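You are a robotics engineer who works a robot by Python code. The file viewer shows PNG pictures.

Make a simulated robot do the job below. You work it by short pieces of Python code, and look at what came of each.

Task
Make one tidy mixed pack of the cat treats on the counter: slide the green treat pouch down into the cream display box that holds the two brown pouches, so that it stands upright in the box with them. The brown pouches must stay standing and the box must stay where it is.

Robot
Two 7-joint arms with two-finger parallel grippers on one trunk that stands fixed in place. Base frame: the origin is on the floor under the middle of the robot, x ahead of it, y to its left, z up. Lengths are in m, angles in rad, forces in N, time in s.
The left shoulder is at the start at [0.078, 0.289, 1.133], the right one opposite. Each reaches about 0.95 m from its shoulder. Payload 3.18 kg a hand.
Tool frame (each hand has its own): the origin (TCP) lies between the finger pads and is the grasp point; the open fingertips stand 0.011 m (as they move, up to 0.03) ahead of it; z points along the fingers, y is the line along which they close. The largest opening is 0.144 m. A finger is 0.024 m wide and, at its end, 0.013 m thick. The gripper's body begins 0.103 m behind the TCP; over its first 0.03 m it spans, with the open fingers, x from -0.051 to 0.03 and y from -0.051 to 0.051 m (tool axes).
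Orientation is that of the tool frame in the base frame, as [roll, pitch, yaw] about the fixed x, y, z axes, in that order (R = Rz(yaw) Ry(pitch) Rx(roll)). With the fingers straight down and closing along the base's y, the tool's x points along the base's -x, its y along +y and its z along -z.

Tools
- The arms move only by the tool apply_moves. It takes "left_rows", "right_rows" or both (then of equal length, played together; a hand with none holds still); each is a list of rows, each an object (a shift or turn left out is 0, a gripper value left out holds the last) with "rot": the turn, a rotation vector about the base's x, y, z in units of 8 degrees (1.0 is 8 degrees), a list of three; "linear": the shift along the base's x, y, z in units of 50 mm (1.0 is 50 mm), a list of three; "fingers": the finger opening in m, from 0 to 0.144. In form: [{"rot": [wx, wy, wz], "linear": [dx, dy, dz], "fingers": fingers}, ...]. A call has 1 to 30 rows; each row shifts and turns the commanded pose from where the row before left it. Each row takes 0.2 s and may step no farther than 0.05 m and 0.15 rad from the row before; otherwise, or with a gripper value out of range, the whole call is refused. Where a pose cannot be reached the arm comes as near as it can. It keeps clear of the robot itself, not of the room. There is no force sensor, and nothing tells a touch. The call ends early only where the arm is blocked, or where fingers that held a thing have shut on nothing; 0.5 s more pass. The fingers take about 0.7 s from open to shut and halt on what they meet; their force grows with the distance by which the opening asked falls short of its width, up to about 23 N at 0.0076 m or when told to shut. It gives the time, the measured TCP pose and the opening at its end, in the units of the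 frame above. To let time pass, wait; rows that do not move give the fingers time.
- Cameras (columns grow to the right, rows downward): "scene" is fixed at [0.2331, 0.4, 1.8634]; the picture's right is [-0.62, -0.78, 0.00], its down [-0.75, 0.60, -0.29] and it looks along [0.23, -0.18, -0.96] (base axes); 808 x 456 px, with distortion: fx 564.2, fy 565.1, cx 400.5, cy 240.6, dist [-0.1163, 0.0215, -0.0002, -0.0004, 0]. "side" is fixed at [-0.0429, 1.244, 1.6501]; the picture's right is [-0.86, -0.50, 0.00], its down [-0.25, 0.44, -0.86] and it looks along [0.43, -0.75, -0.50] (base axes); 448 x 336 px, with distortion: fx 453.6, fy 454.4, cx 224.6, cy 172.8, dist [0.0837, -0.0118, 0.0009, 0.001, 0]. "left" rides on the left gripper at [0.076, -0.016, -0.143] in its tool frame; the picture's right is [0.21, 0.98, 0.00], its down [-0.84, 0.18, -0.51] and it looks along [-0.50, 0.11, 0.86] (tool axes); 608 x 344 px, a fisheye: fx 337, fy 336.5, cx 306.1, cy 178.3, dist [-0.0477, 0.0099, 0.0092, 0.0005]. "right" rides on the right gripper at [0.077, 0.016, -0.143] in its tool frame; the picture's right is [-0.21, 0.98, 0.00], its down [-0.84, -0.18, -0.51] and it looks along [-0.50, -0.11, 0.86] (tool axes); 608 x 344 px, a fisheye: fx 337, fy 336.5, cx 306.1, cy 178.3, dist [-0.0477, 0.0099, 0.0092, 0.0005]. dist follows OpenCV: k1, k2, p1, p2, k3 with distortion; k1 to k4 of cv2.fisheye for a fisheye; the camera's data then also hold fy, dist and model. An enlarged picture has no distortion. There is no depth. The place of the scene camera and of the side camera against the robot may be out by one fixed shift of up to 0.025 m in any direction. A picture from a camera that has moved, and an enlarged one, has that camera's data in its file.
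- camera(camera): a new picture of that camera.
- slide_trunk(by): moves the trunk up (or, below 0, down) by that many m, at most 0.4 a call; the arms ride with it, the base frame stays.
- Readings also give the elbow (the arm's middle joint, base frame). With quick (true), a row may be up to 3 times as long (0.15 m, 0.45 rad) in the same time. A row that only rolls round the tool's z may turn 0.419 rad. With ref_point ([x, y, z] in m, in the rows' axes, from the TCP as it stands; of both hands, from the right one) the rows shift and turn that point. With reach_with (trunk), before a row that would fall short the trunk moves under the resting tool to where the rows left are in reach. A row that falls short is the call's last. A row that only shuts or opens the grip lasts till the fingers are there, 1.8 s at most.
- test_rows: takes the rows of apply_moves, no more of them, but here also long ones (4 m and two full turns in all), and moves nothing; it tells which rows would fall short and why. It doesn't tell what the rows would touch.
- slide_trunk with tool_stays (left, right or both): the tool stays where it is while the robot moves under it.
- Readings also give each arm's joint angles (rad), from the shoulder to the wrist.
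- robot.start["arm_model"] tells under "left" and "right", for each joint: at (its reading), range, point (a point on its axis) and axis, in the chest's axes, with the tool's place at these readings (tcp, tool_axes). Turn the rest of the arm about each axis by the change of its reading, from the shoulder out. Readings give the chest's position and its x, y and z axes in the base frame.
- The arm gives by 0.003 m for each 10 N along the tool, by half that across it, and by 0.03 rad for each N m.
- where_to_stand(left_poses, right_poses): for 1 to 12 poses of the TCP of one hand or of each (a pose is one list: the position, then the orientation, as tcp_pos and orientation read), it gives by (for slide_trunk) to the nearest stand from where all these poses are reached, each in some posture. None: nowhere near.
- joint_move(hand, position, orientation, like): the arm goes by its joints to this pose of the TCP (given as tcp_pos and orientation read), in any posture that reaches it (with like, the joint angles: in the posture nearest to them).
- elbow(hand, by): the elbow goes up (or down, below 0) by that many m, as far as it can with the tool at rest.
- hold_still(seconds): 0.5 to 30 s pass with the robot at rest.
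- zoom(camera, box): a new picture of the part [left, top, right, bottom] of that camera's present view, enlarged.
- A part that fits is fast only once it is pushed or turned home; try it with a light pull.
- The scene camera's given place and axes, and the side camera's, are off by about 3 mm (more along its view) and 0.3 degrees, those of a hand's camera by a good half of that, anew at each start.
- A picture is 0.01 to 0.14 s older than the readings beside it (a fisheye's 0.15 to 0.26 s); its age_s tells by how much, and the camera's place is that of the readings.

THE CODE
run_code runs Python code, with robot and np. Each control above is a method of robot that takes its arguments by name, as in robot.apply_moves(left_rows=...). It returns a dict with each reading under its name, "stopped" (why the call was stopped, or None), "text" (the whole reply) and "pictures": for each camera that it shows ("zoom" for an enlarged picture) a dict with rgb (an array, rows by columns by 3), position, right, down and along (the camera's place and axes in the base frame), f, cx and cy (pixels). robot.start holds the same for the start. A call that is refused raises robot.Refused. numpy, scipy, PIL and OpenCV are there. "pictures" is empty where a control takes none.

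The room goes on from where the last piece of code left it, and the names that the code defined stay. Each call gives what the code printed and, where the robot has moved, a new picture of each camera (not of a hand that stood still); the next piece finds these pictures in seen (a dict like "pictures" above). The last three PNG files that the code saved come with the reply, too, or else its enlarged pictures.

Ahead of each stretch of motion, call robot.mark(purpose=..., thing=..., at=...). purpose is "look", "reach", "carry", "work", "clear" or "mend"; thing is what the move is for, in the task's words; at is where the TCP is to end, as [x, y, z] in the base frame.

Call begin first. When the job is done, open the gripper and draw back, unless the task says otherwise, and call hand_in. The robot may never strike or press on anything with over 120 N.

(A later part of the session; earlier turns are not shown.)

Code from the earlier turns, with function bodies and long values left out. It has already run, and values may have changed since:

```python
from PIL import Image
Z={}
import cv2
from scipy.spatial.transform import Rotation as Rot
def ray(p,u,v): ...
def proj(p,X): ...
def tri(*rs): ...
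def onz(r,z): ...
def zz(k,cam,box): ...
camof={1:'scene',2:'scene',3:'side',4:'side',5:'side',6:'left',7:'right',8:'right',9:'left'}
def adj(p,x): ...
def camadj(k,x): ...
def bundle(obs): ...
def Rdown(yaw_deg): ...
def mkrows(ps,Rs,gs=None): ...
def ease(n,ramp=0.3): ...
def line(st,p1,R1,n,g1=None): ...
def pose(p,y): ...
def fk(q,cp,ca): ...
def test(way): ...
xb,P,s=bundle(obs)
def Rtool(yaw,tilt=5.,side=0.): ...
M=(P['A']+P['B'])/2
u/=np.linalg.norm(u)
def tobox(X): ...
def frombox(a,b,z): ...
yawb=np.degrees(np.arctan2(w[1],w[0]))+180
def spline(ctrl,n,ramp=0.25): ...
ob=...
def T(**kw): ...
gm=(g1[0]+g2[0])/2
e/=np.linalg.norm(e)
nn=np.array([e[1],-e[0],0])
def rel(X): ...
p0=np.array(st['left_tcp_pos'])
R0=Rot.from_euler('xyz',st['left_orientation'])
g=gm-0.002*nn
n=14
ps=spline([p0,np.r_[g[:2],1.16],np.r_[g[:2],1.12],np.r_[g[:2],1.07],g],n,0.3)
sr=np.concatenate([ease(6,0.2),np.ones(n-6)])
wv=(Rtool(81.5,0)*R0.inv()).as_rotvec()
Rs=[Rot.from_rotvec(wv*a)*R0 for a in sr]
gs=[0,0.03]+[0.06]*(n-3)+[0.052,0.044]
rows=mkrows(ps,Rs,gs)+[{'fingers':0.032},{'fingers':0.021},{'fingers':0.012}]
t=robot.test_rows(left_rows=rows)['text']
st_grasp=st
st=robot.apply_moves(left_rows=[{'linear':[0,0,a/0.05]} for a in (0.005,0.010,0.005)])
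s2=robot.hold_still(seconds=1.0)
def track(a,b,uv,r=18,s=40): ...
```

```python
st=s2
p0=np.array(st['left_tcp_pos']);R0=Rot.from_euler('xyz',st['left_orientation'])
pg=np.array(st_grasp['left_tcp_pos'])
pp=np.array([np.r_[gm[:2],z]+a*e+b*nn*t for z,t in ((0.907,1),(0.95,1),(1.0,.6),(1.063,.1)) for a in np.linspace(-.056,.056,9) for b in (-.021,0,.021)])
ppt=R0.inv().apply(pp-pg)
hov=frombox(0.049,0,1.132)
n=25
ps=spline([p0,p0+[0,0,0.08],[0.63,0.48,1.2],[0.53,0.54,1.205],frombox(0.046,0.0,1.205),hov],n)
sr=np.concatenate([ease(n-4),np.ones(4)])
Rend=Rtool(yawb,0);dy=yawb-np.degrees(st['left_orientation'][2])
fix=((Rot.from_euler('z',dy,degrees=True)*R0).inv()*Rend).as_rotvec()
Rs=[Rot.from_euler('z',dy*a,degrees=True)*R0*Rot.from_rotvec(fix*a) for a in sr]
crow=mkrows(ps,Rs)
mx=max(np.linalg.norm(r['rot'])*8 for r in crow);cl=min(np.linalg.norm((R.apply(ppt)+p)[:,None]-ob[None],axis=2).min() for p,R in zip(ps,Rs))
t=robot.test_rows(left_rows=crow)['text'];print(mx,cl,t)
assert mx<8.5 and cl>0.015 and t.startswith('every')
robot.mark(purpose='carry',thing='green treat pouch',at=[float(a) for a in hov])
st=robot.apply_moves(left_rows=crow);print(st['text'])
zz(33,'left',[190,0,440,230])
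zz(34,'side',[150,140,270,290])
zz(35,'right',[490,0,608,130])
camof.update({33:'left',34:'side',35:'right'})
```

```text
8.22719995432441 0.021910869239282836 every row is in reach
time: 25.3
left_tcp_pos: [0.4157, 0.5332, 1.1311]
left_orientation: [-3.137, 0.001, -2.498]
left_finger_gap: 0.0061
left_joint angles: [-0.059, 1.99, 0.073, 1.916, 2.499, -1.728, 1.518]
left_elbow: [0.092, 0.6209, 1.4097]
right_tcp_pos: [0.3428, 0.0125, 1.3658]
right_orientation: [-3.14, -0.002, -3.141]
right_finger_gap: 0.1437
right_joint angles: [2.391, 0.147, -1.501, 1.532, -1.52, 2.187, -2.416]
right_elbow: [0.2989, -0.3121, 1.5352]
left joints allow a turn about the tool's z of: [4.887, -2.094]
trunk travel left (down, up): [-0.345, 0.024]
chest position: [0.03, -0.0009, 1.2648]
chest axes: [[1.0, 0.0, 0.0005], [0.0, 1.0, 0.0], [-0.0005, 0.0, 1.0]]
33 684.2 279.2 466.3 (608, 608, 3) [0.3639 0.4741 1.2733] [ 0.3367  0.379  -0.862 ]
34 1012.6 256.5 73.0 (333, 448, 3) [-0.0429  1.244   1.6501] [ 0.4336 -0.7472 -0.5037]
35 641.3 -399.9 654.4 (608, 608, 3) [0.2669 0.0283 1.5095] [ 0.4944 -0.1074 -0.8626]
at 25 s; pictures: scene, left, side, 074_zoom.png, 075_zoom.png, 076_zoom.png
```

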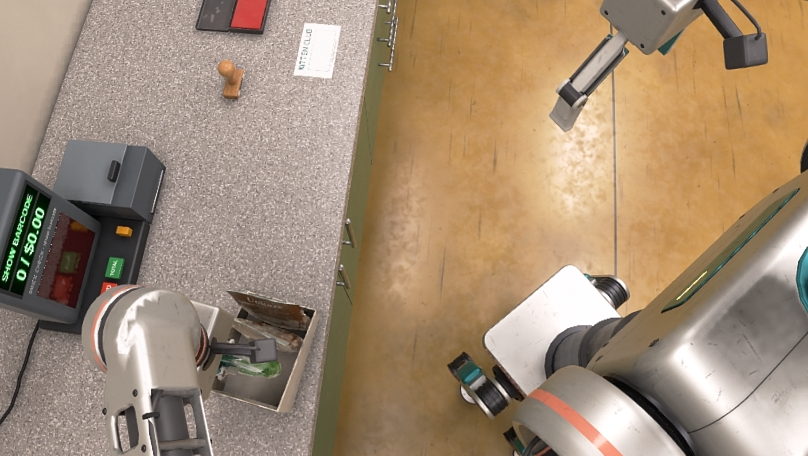

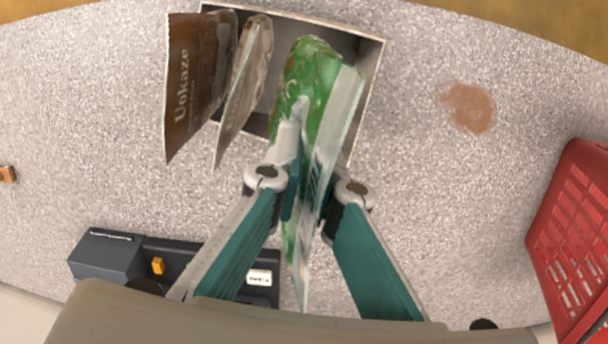

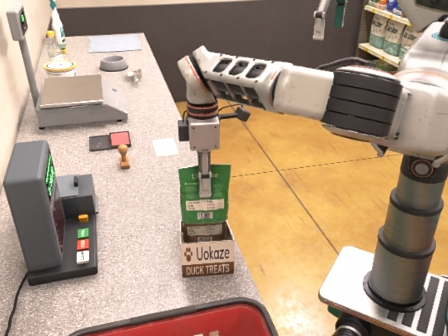

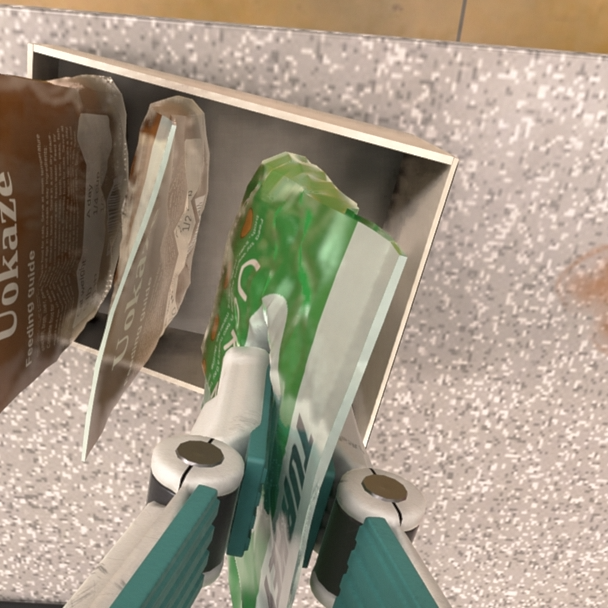

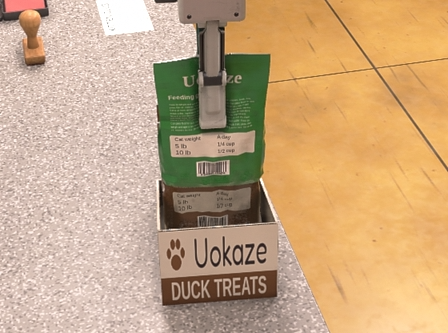

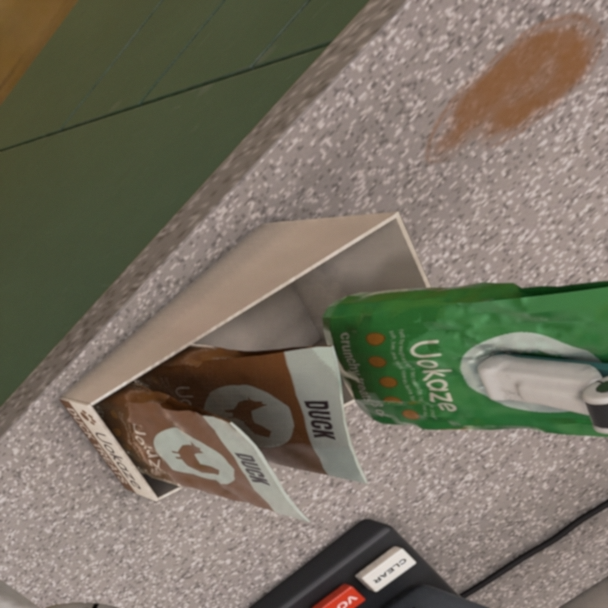

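```python
zz(36,'side',[172,192,242,252]);camof[36]='side'
def onu(r,a):
    o,d=r;return o+d*(a-(o-M)@u)/(d@u)
print('tcp',tobox(np.array(st['left_tcp_pos'])))
c=camadj(34,xb)
for uv in [(153,64),(270,55),(159,130),(266,130),(161,170),(264,165),(166,184),(259,180),(212,186)]:print(uv,tobox(onu(ray(c,*uv),0.05)))
print('rim',tobox(onu(ray(c,156,231),0)),tobox(onu(ray(c,279,223),0)))
c=camadj(33,xb)
print('A',tobox(onz(ray(c,458,158),1.008)),'C',tobox(onz(ray(c,27,43),0.948)))
print('green',[tobox(onz(ray(c,*uv),z)) for uv,z in (((288,152),1.035),((203,345),1.056),((247,222),1.056),((355,203),1.056))])
print('dot0',tobox(T(z33=(247,222),z35=(376,339))[0]))
Image.fromarray(Z[36]['rgb']).resize((1344,999),Image.LANCZOS).save('big.png')
```

```text
36 2529.4 322.0 -106.9 (333, 448, 3) [-0.0429  1.244   1.6501] [ 0.4336 -0.7472 -0.5037]
tcp [0.049  0.0006 1.1311]
(153, 64) [0.05   0.056  1.1716]
(270, 55) [ 0.05  -0.057  1.175]
(159, 130) [0.05   0.0537 1.0956]
(266, 130) [ 0.05   -0.0537  1.0884]
(161, 170) [0.05   0.0539 1.0467]
(264, 165) [ 0.05   -0.052   1.0452]
(166, 184) [0.05   0.0495 1.0287]
(259, 180) [ 0.05   -0.0469  1.0265]
(212, 186) [0.05   0.0022 1.0226]
rim [-0.      0.0618  1.0085] [ 0.     -0.0618  1.0084]
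A [-0.0012 -0.061   1.008 ] C [ 0.1684 -0.0606  0.948 ]
green [array([ 0.0591, -0.0524,  1.035 ]), array([0.0744, 0.009 , 1.056 ]), array([ 0.0676, -0.0328,  1.056 ]), array([ 0.037 , -0.0452,  1.056 ])]
dot0 [ 0.0679 -0.0322  1.0543]
at 25 s; pictures: big.png
```

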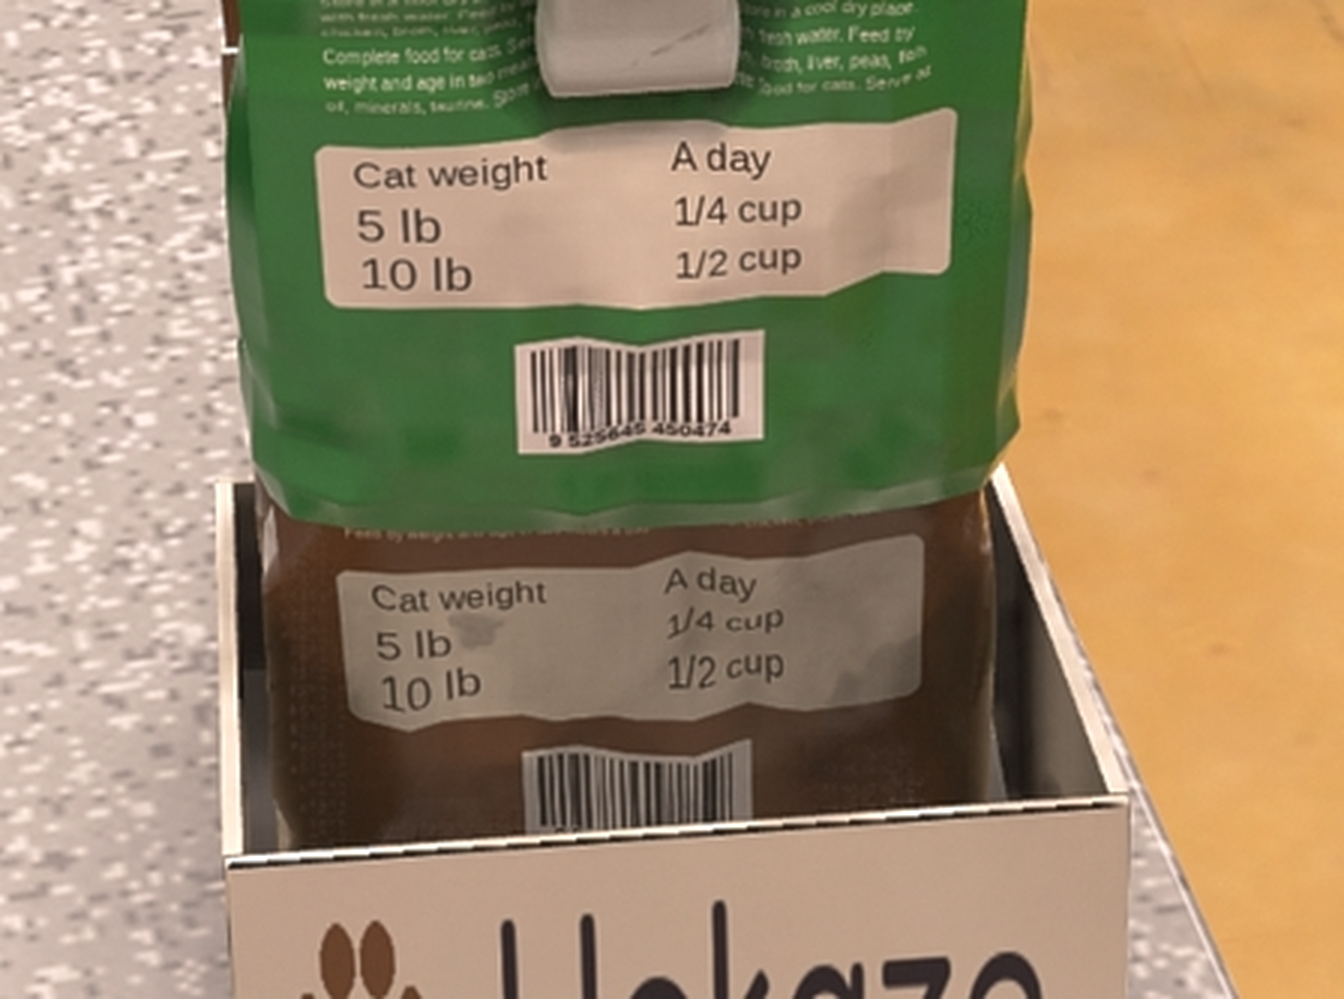

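```python
pl=frombox(0.049,0.0,1.0165)
robot.mark(purpose='carry',thing='green treat pouch',at=[float(a) for a in pl])
st=robot.apply_moves(left_rows=line(st,pl,Rtool(yawb,0),11));print(st['text'])
print(tobox(np.array(st['left_tcp_pos'])))
zz(37,'left',[150,0,450,280])
zz(38,'side',[165,175,250,285])
zz(39,'scene',[200,275,330,420])
camof.update({37:'left',38:'side',39:'scene'})
```

```text
time: 27.8
left_tcp_pos: [0.413, 0.5323, 1.0167]
left_orientation: [3.142, -0.004, -2.506]
left_finger_gap: 0.0061
left_joint angles: [-0.264, 1.843, 0.079, 1.972, 2.201, -1.541, 1.511]
left_elbow: [0.1049, 0.6365, 1.353]
right_tcp_pos: [0.3427, 0.0127, 1.3658]
right_orientation: [-3.14, -0.002, -3.141]
right_finger_gap: 0.1437
right_joint angles: [2.389, 0.147, -1.501, 1.532, -1.52, 2.187, -2.416]
right_elbow: [0.2989, -0.3121, 1.5352]
left joints allow a turn about the tool's z of: [4.538, -2.269]
trunk travel left (down, up): [-0.345, 0.024]
chest position: [0.0299, -0.0008, 1.265]
chest axes: [[1.0, 0.0, 0.0005], [0.0, 1.0, -0.0001], [-0.0005, 0.0001, 1.0]]
[ 0.0481 -0.0021  1.0167]
37 553.9 318.5 391.2 (608, 608, 3) [0.3629 0.473  1.1593] [ 0.336   0.3788 -0.8624]
38 1382.2 275.8 -6.7 (333, 448, 3) [-0.0429  1.244   1.6501] [ 0.4336 -0.7472 -0.5037]
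39 1717.2 824.8 -104.9 (455, 808, 3) [0.2331 0.4    1.8634] [ 0.2279 -0.1812 -0.9567]
at 29 s; pictures: scene, left, side, 080_zoom.png, 081_zoom.png, 082_zoom.png
```

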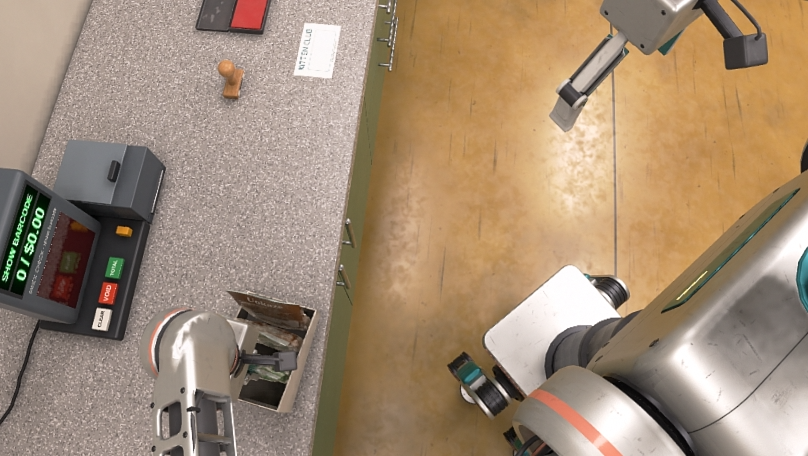

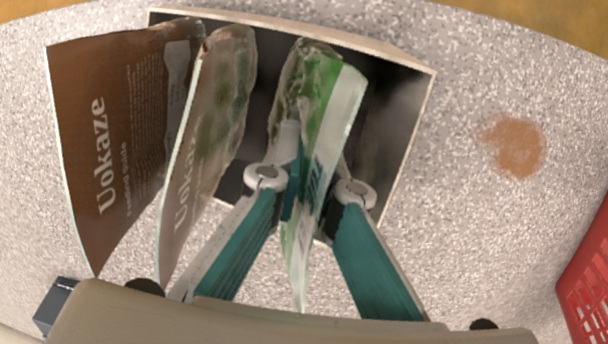

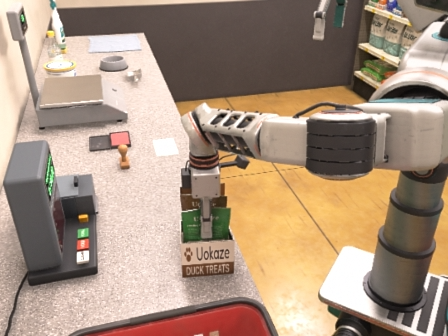

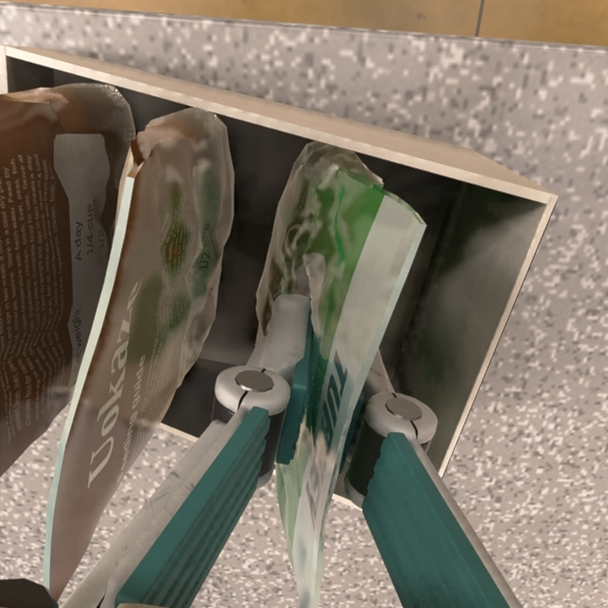

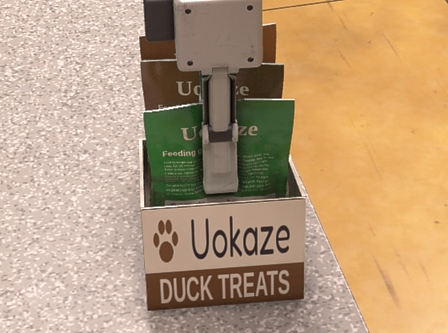

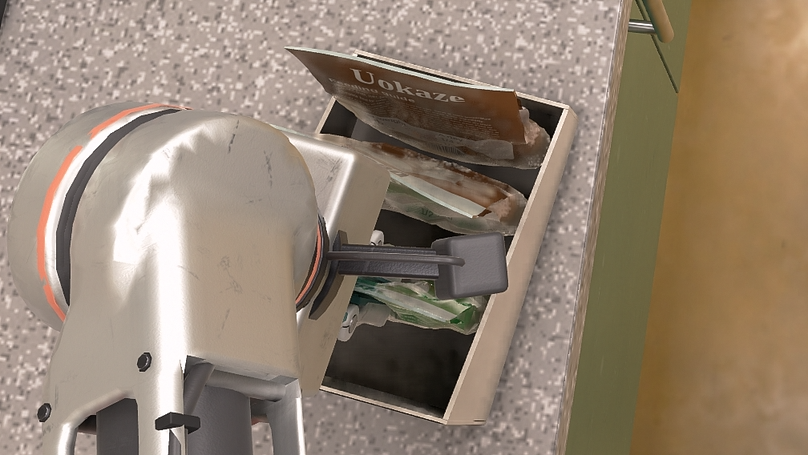

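```python
robot.mark(purpose='clear',thing='green treat pouch',at=[float(a) for a in st['left_tcp_pos']])
st=robot.apply_moves(left_rows=[{'fingers':0.018},{'fingers':0.036}]);print(st['text'])
zz(40,'left',[150,0,450,280])
zz(41,'side',[165,175,250,285])
camof.update({40:'left',41:'side'})
```

```text
time: 30.3
left_tcp_pos: [0.413, 0.5324, 1.0165]
left_orientation: [-3.14, -0.002, -2.506]
left_finger_gap: 0.0361
left_joint angles: [-0.262, 1.843, 0.077, 1.974, 2.199, -1.541, 1.511]
left_elbow: [0.1047, 0.6409, 1.3529]
right_tcp_pos: [0.3427, 0.0126, 1.3658]
right_orientation: [-3.14, -0.002, -3.141]
right_finger_gap: 0.1437
right_joint angles: [2.389, 0.147, -1.501, 1.532, -1.52, 2.187, -2.416]
right_elbow: [0.2989, -0.3121, 1.5352]
left joints allow a turn about the tool's z of: [4.538, -2.269]
trunk travel left (down, up): [-0.345, 0.024]
chest position: [0.0299, -0.0009, 1.265]
chest axes: [[1.0, 0.0, 0.0005], [0.0, 1.0, 0.0], [-0.0005, 0.0, 1.0]]
40 553.9 318.5 391.2 (608, 608, 3) [0.3628 0.4729 1.1593] [ 0.336   0.3789 -0.8622]
41 1382.2 275.8 -6.7 (333, 448, 3) [-0.0429  1.244   1.6501] [ 0.4336 -0.7472 -0.5037]
at 32 s; pictures: scene, left, side, 085_zoom.png, 086_zoom.png
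```

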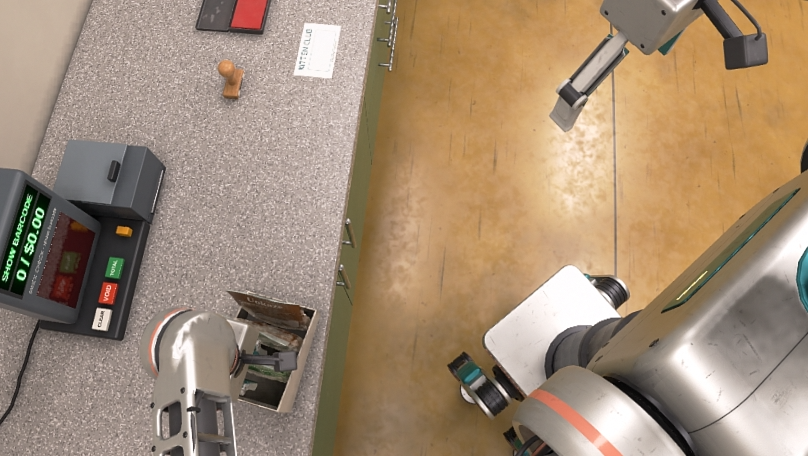

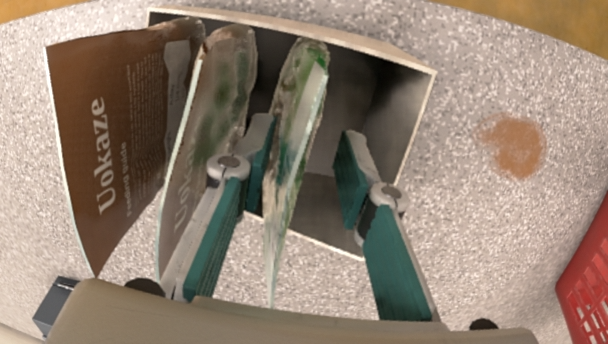

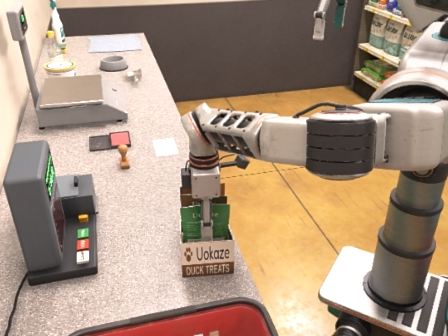

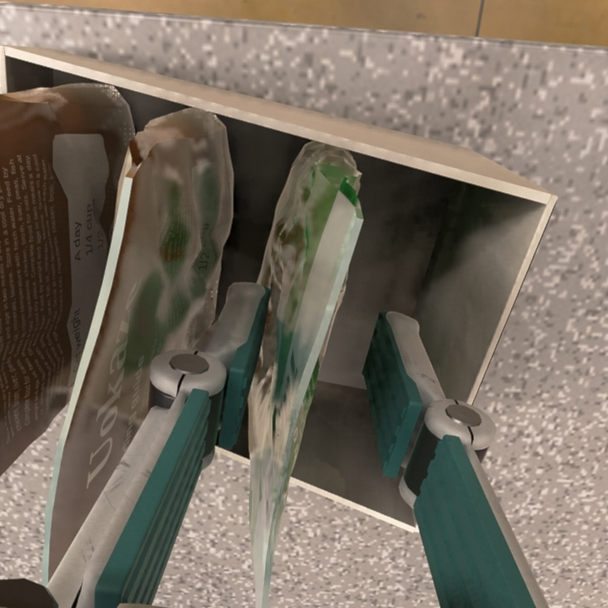

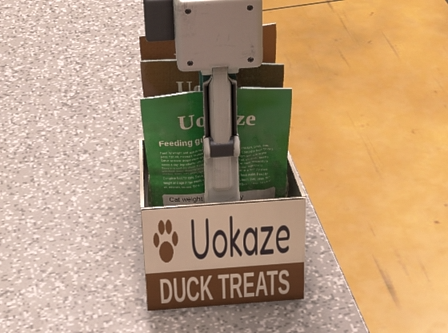

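```python
p0=np.array(st['left_tcp_pos']);R0=Rot.from_euler('xyz',st['left_orientation'])
up=p0+0.002*u+[0,0,0.195]
n=13
ps=spline([p0,p0+0.002*u+[0,0,0.012],p0+0.002*u+[0,0,0.04],up],n,0.4)
gs=[0.036 if p[2]<1.135 else 0.036+0.108*(p[2]-1.135)/(up[2]-1.135) for p in ps]
rows=mkrows(ps,[R0]*(n+1),gs)
robot.mark(purpose='clear',thing='green treat pouch',at=[float(a) for a in up])
st=robot.apply_moves(left_rows=rows);print(st['text'])
zz(42,'left',[190,0,400,150])
zz(43,'side',[165,175,250,285])
zz(44,'scene',[200,275,330,420])
camof.update({42:'left',43:'side',44:'scene'})
```

```text
time: 35.1
left_tcp_pos: [0.4158, 0.5311, 1.2107]
left_orientation: [-3.138, -0.006, -2.506]
left_finger_gap: 0.1431
left_joint angles: [-0.023, 2.126, 0.124, 1.808, 2.724, -1.85, 1.489]
left_elbow: [0.0845, 0.5959, 1.4622]
right_tcp_pos: [0.3426, 0.0126, 1.3658]
right_orientation: [-3.14, -0.002, -3.141]
right_finger_gap: 0.1439
right_joint angles: [2.391, 0.147, -1.501, 1.532, -1.52, 2.187, -2.416]
right_elbow: [0.2989, -0.3121, 1.5352]
left joints allow a turn about the tool's z of: [5.061, -1.745]
trunk travel left (down, up): [-0.345, 0.024]
chest position: [0.0299, -0.0009, 1.2648]
chest axes: [[1.0, 0.0, 0.0005], [0.0, 1.0, 0.0], [-0.0005, 0.0, 1.0]]
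42 830.3 338.9 599.6 (608, 608, 3) [0.3648 0.4729 1.3533] [ 0.335   0.3735 -0.8651]
43 1382.2 275.8 -6.7 (333, 448, 3) [-0.0429  1.244   1.6501] [ 0.4336 -0.7472 -0.5037]
44 1717.2 824.8 -104.9 (455, 808, 3) [0.2331 0.4    1.8634] [ 0.2279 -0.1812 -0.9567]
at 35 s; pictures: scene, left, side, 089_zoom.png, 090_zoom.png, 091_zoom.png
```

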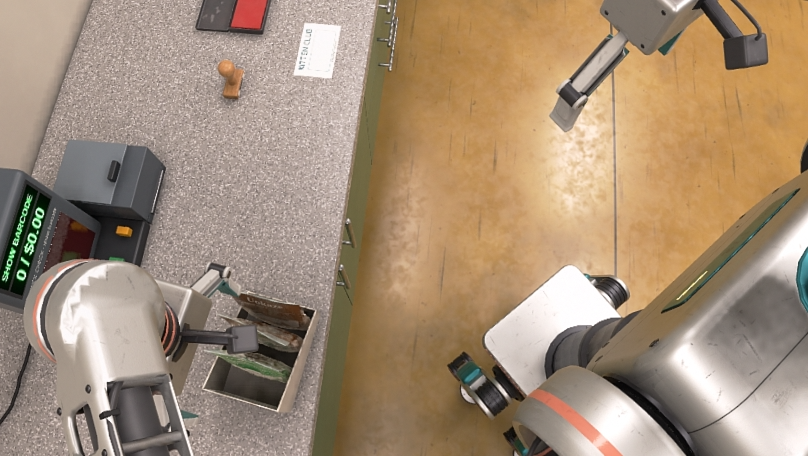

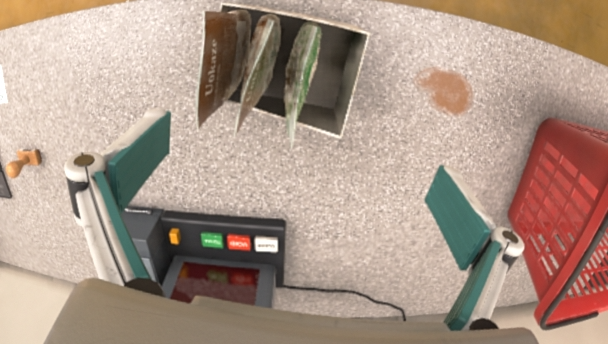

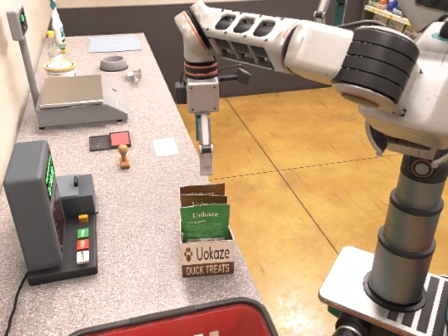

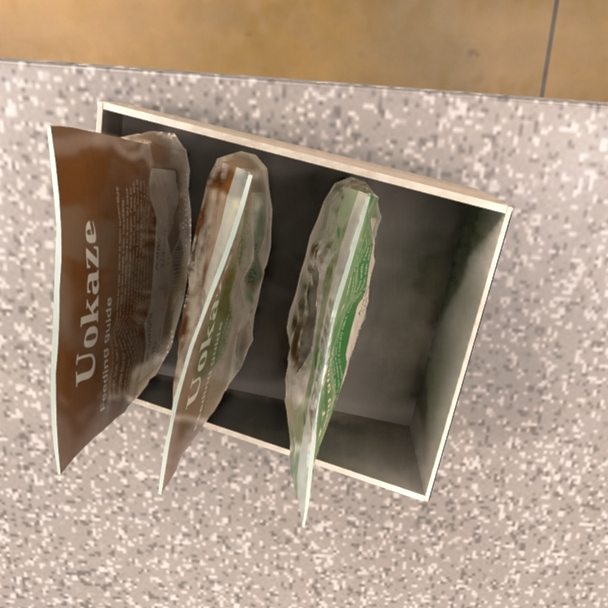

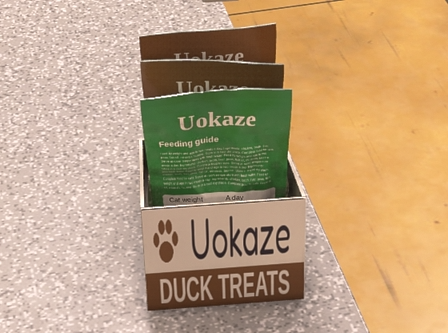

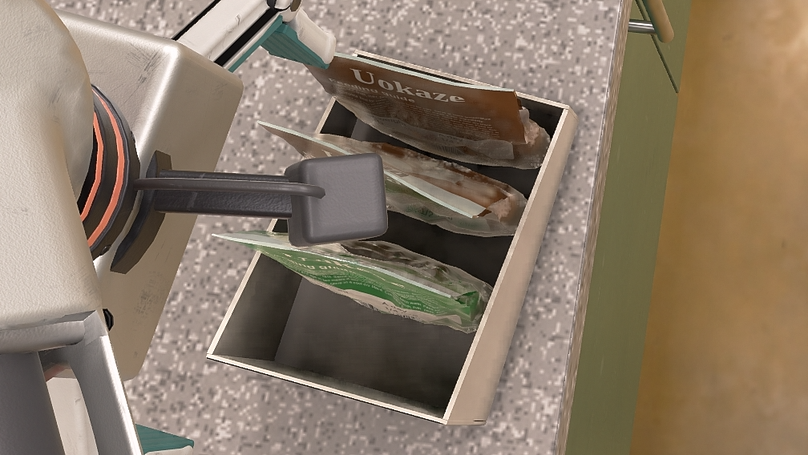

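```python
print('green top',tobox(T(z44=(457,298),z43=(292,90),z42=(371,195))[0]),tobox(T(z44=(213,235),z43=(140,100),z42=(304,526))[0]))
c=camadj(42,xb);print('belly',[tobox(onz(ray(c,*uv),0.94)) for uv in [(294,300),(368,320)]])
print('A',tobox(T(z44=(446,424),z43=(306,199),z42=(513,206))[0]))
robot.hold_still(seconds=2)
zz(45,'side',[165,175,250,285])
print('green',track(43,45,(218,122)),'box vs start',track(5,45,(240,242)),'brown vs start',track(5,45,(272,66),r=12))
```

```text
green top [ 0.0555 -0.0581  1.067 ] [0.054  0.0572 1.0678]
belly [array([0.0738, 0.0022, 0.94  ]), array([0.0373, 0.0037, 0.94  ])]
A [-0.0009 -0.0611  1.0086]
45 1382.2 275.8 -6.7 (333, 448, 3) [-0.0429  1.244   1.6501] [ 0.4336 -0.7472 -0.5037]
green (0, 0, 1.0) box vs start (0, 0, 1.0) brown vs start (0, 0, 0.97)
at 37 s; pictures: scene, side, 094_zoom.png
```

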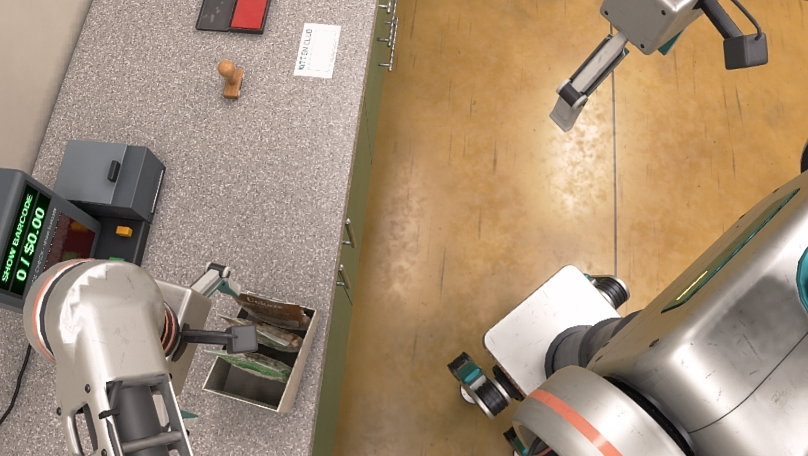

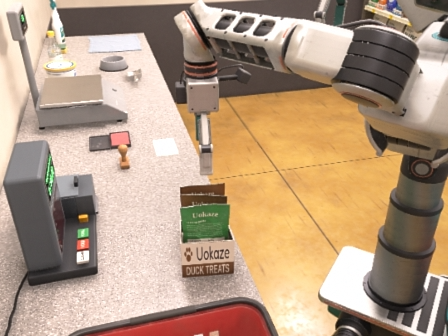

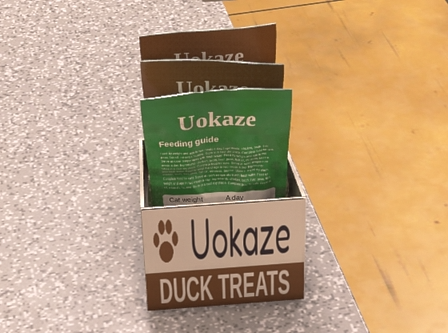

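Request:
hand_in()

```text
Handed in.
```

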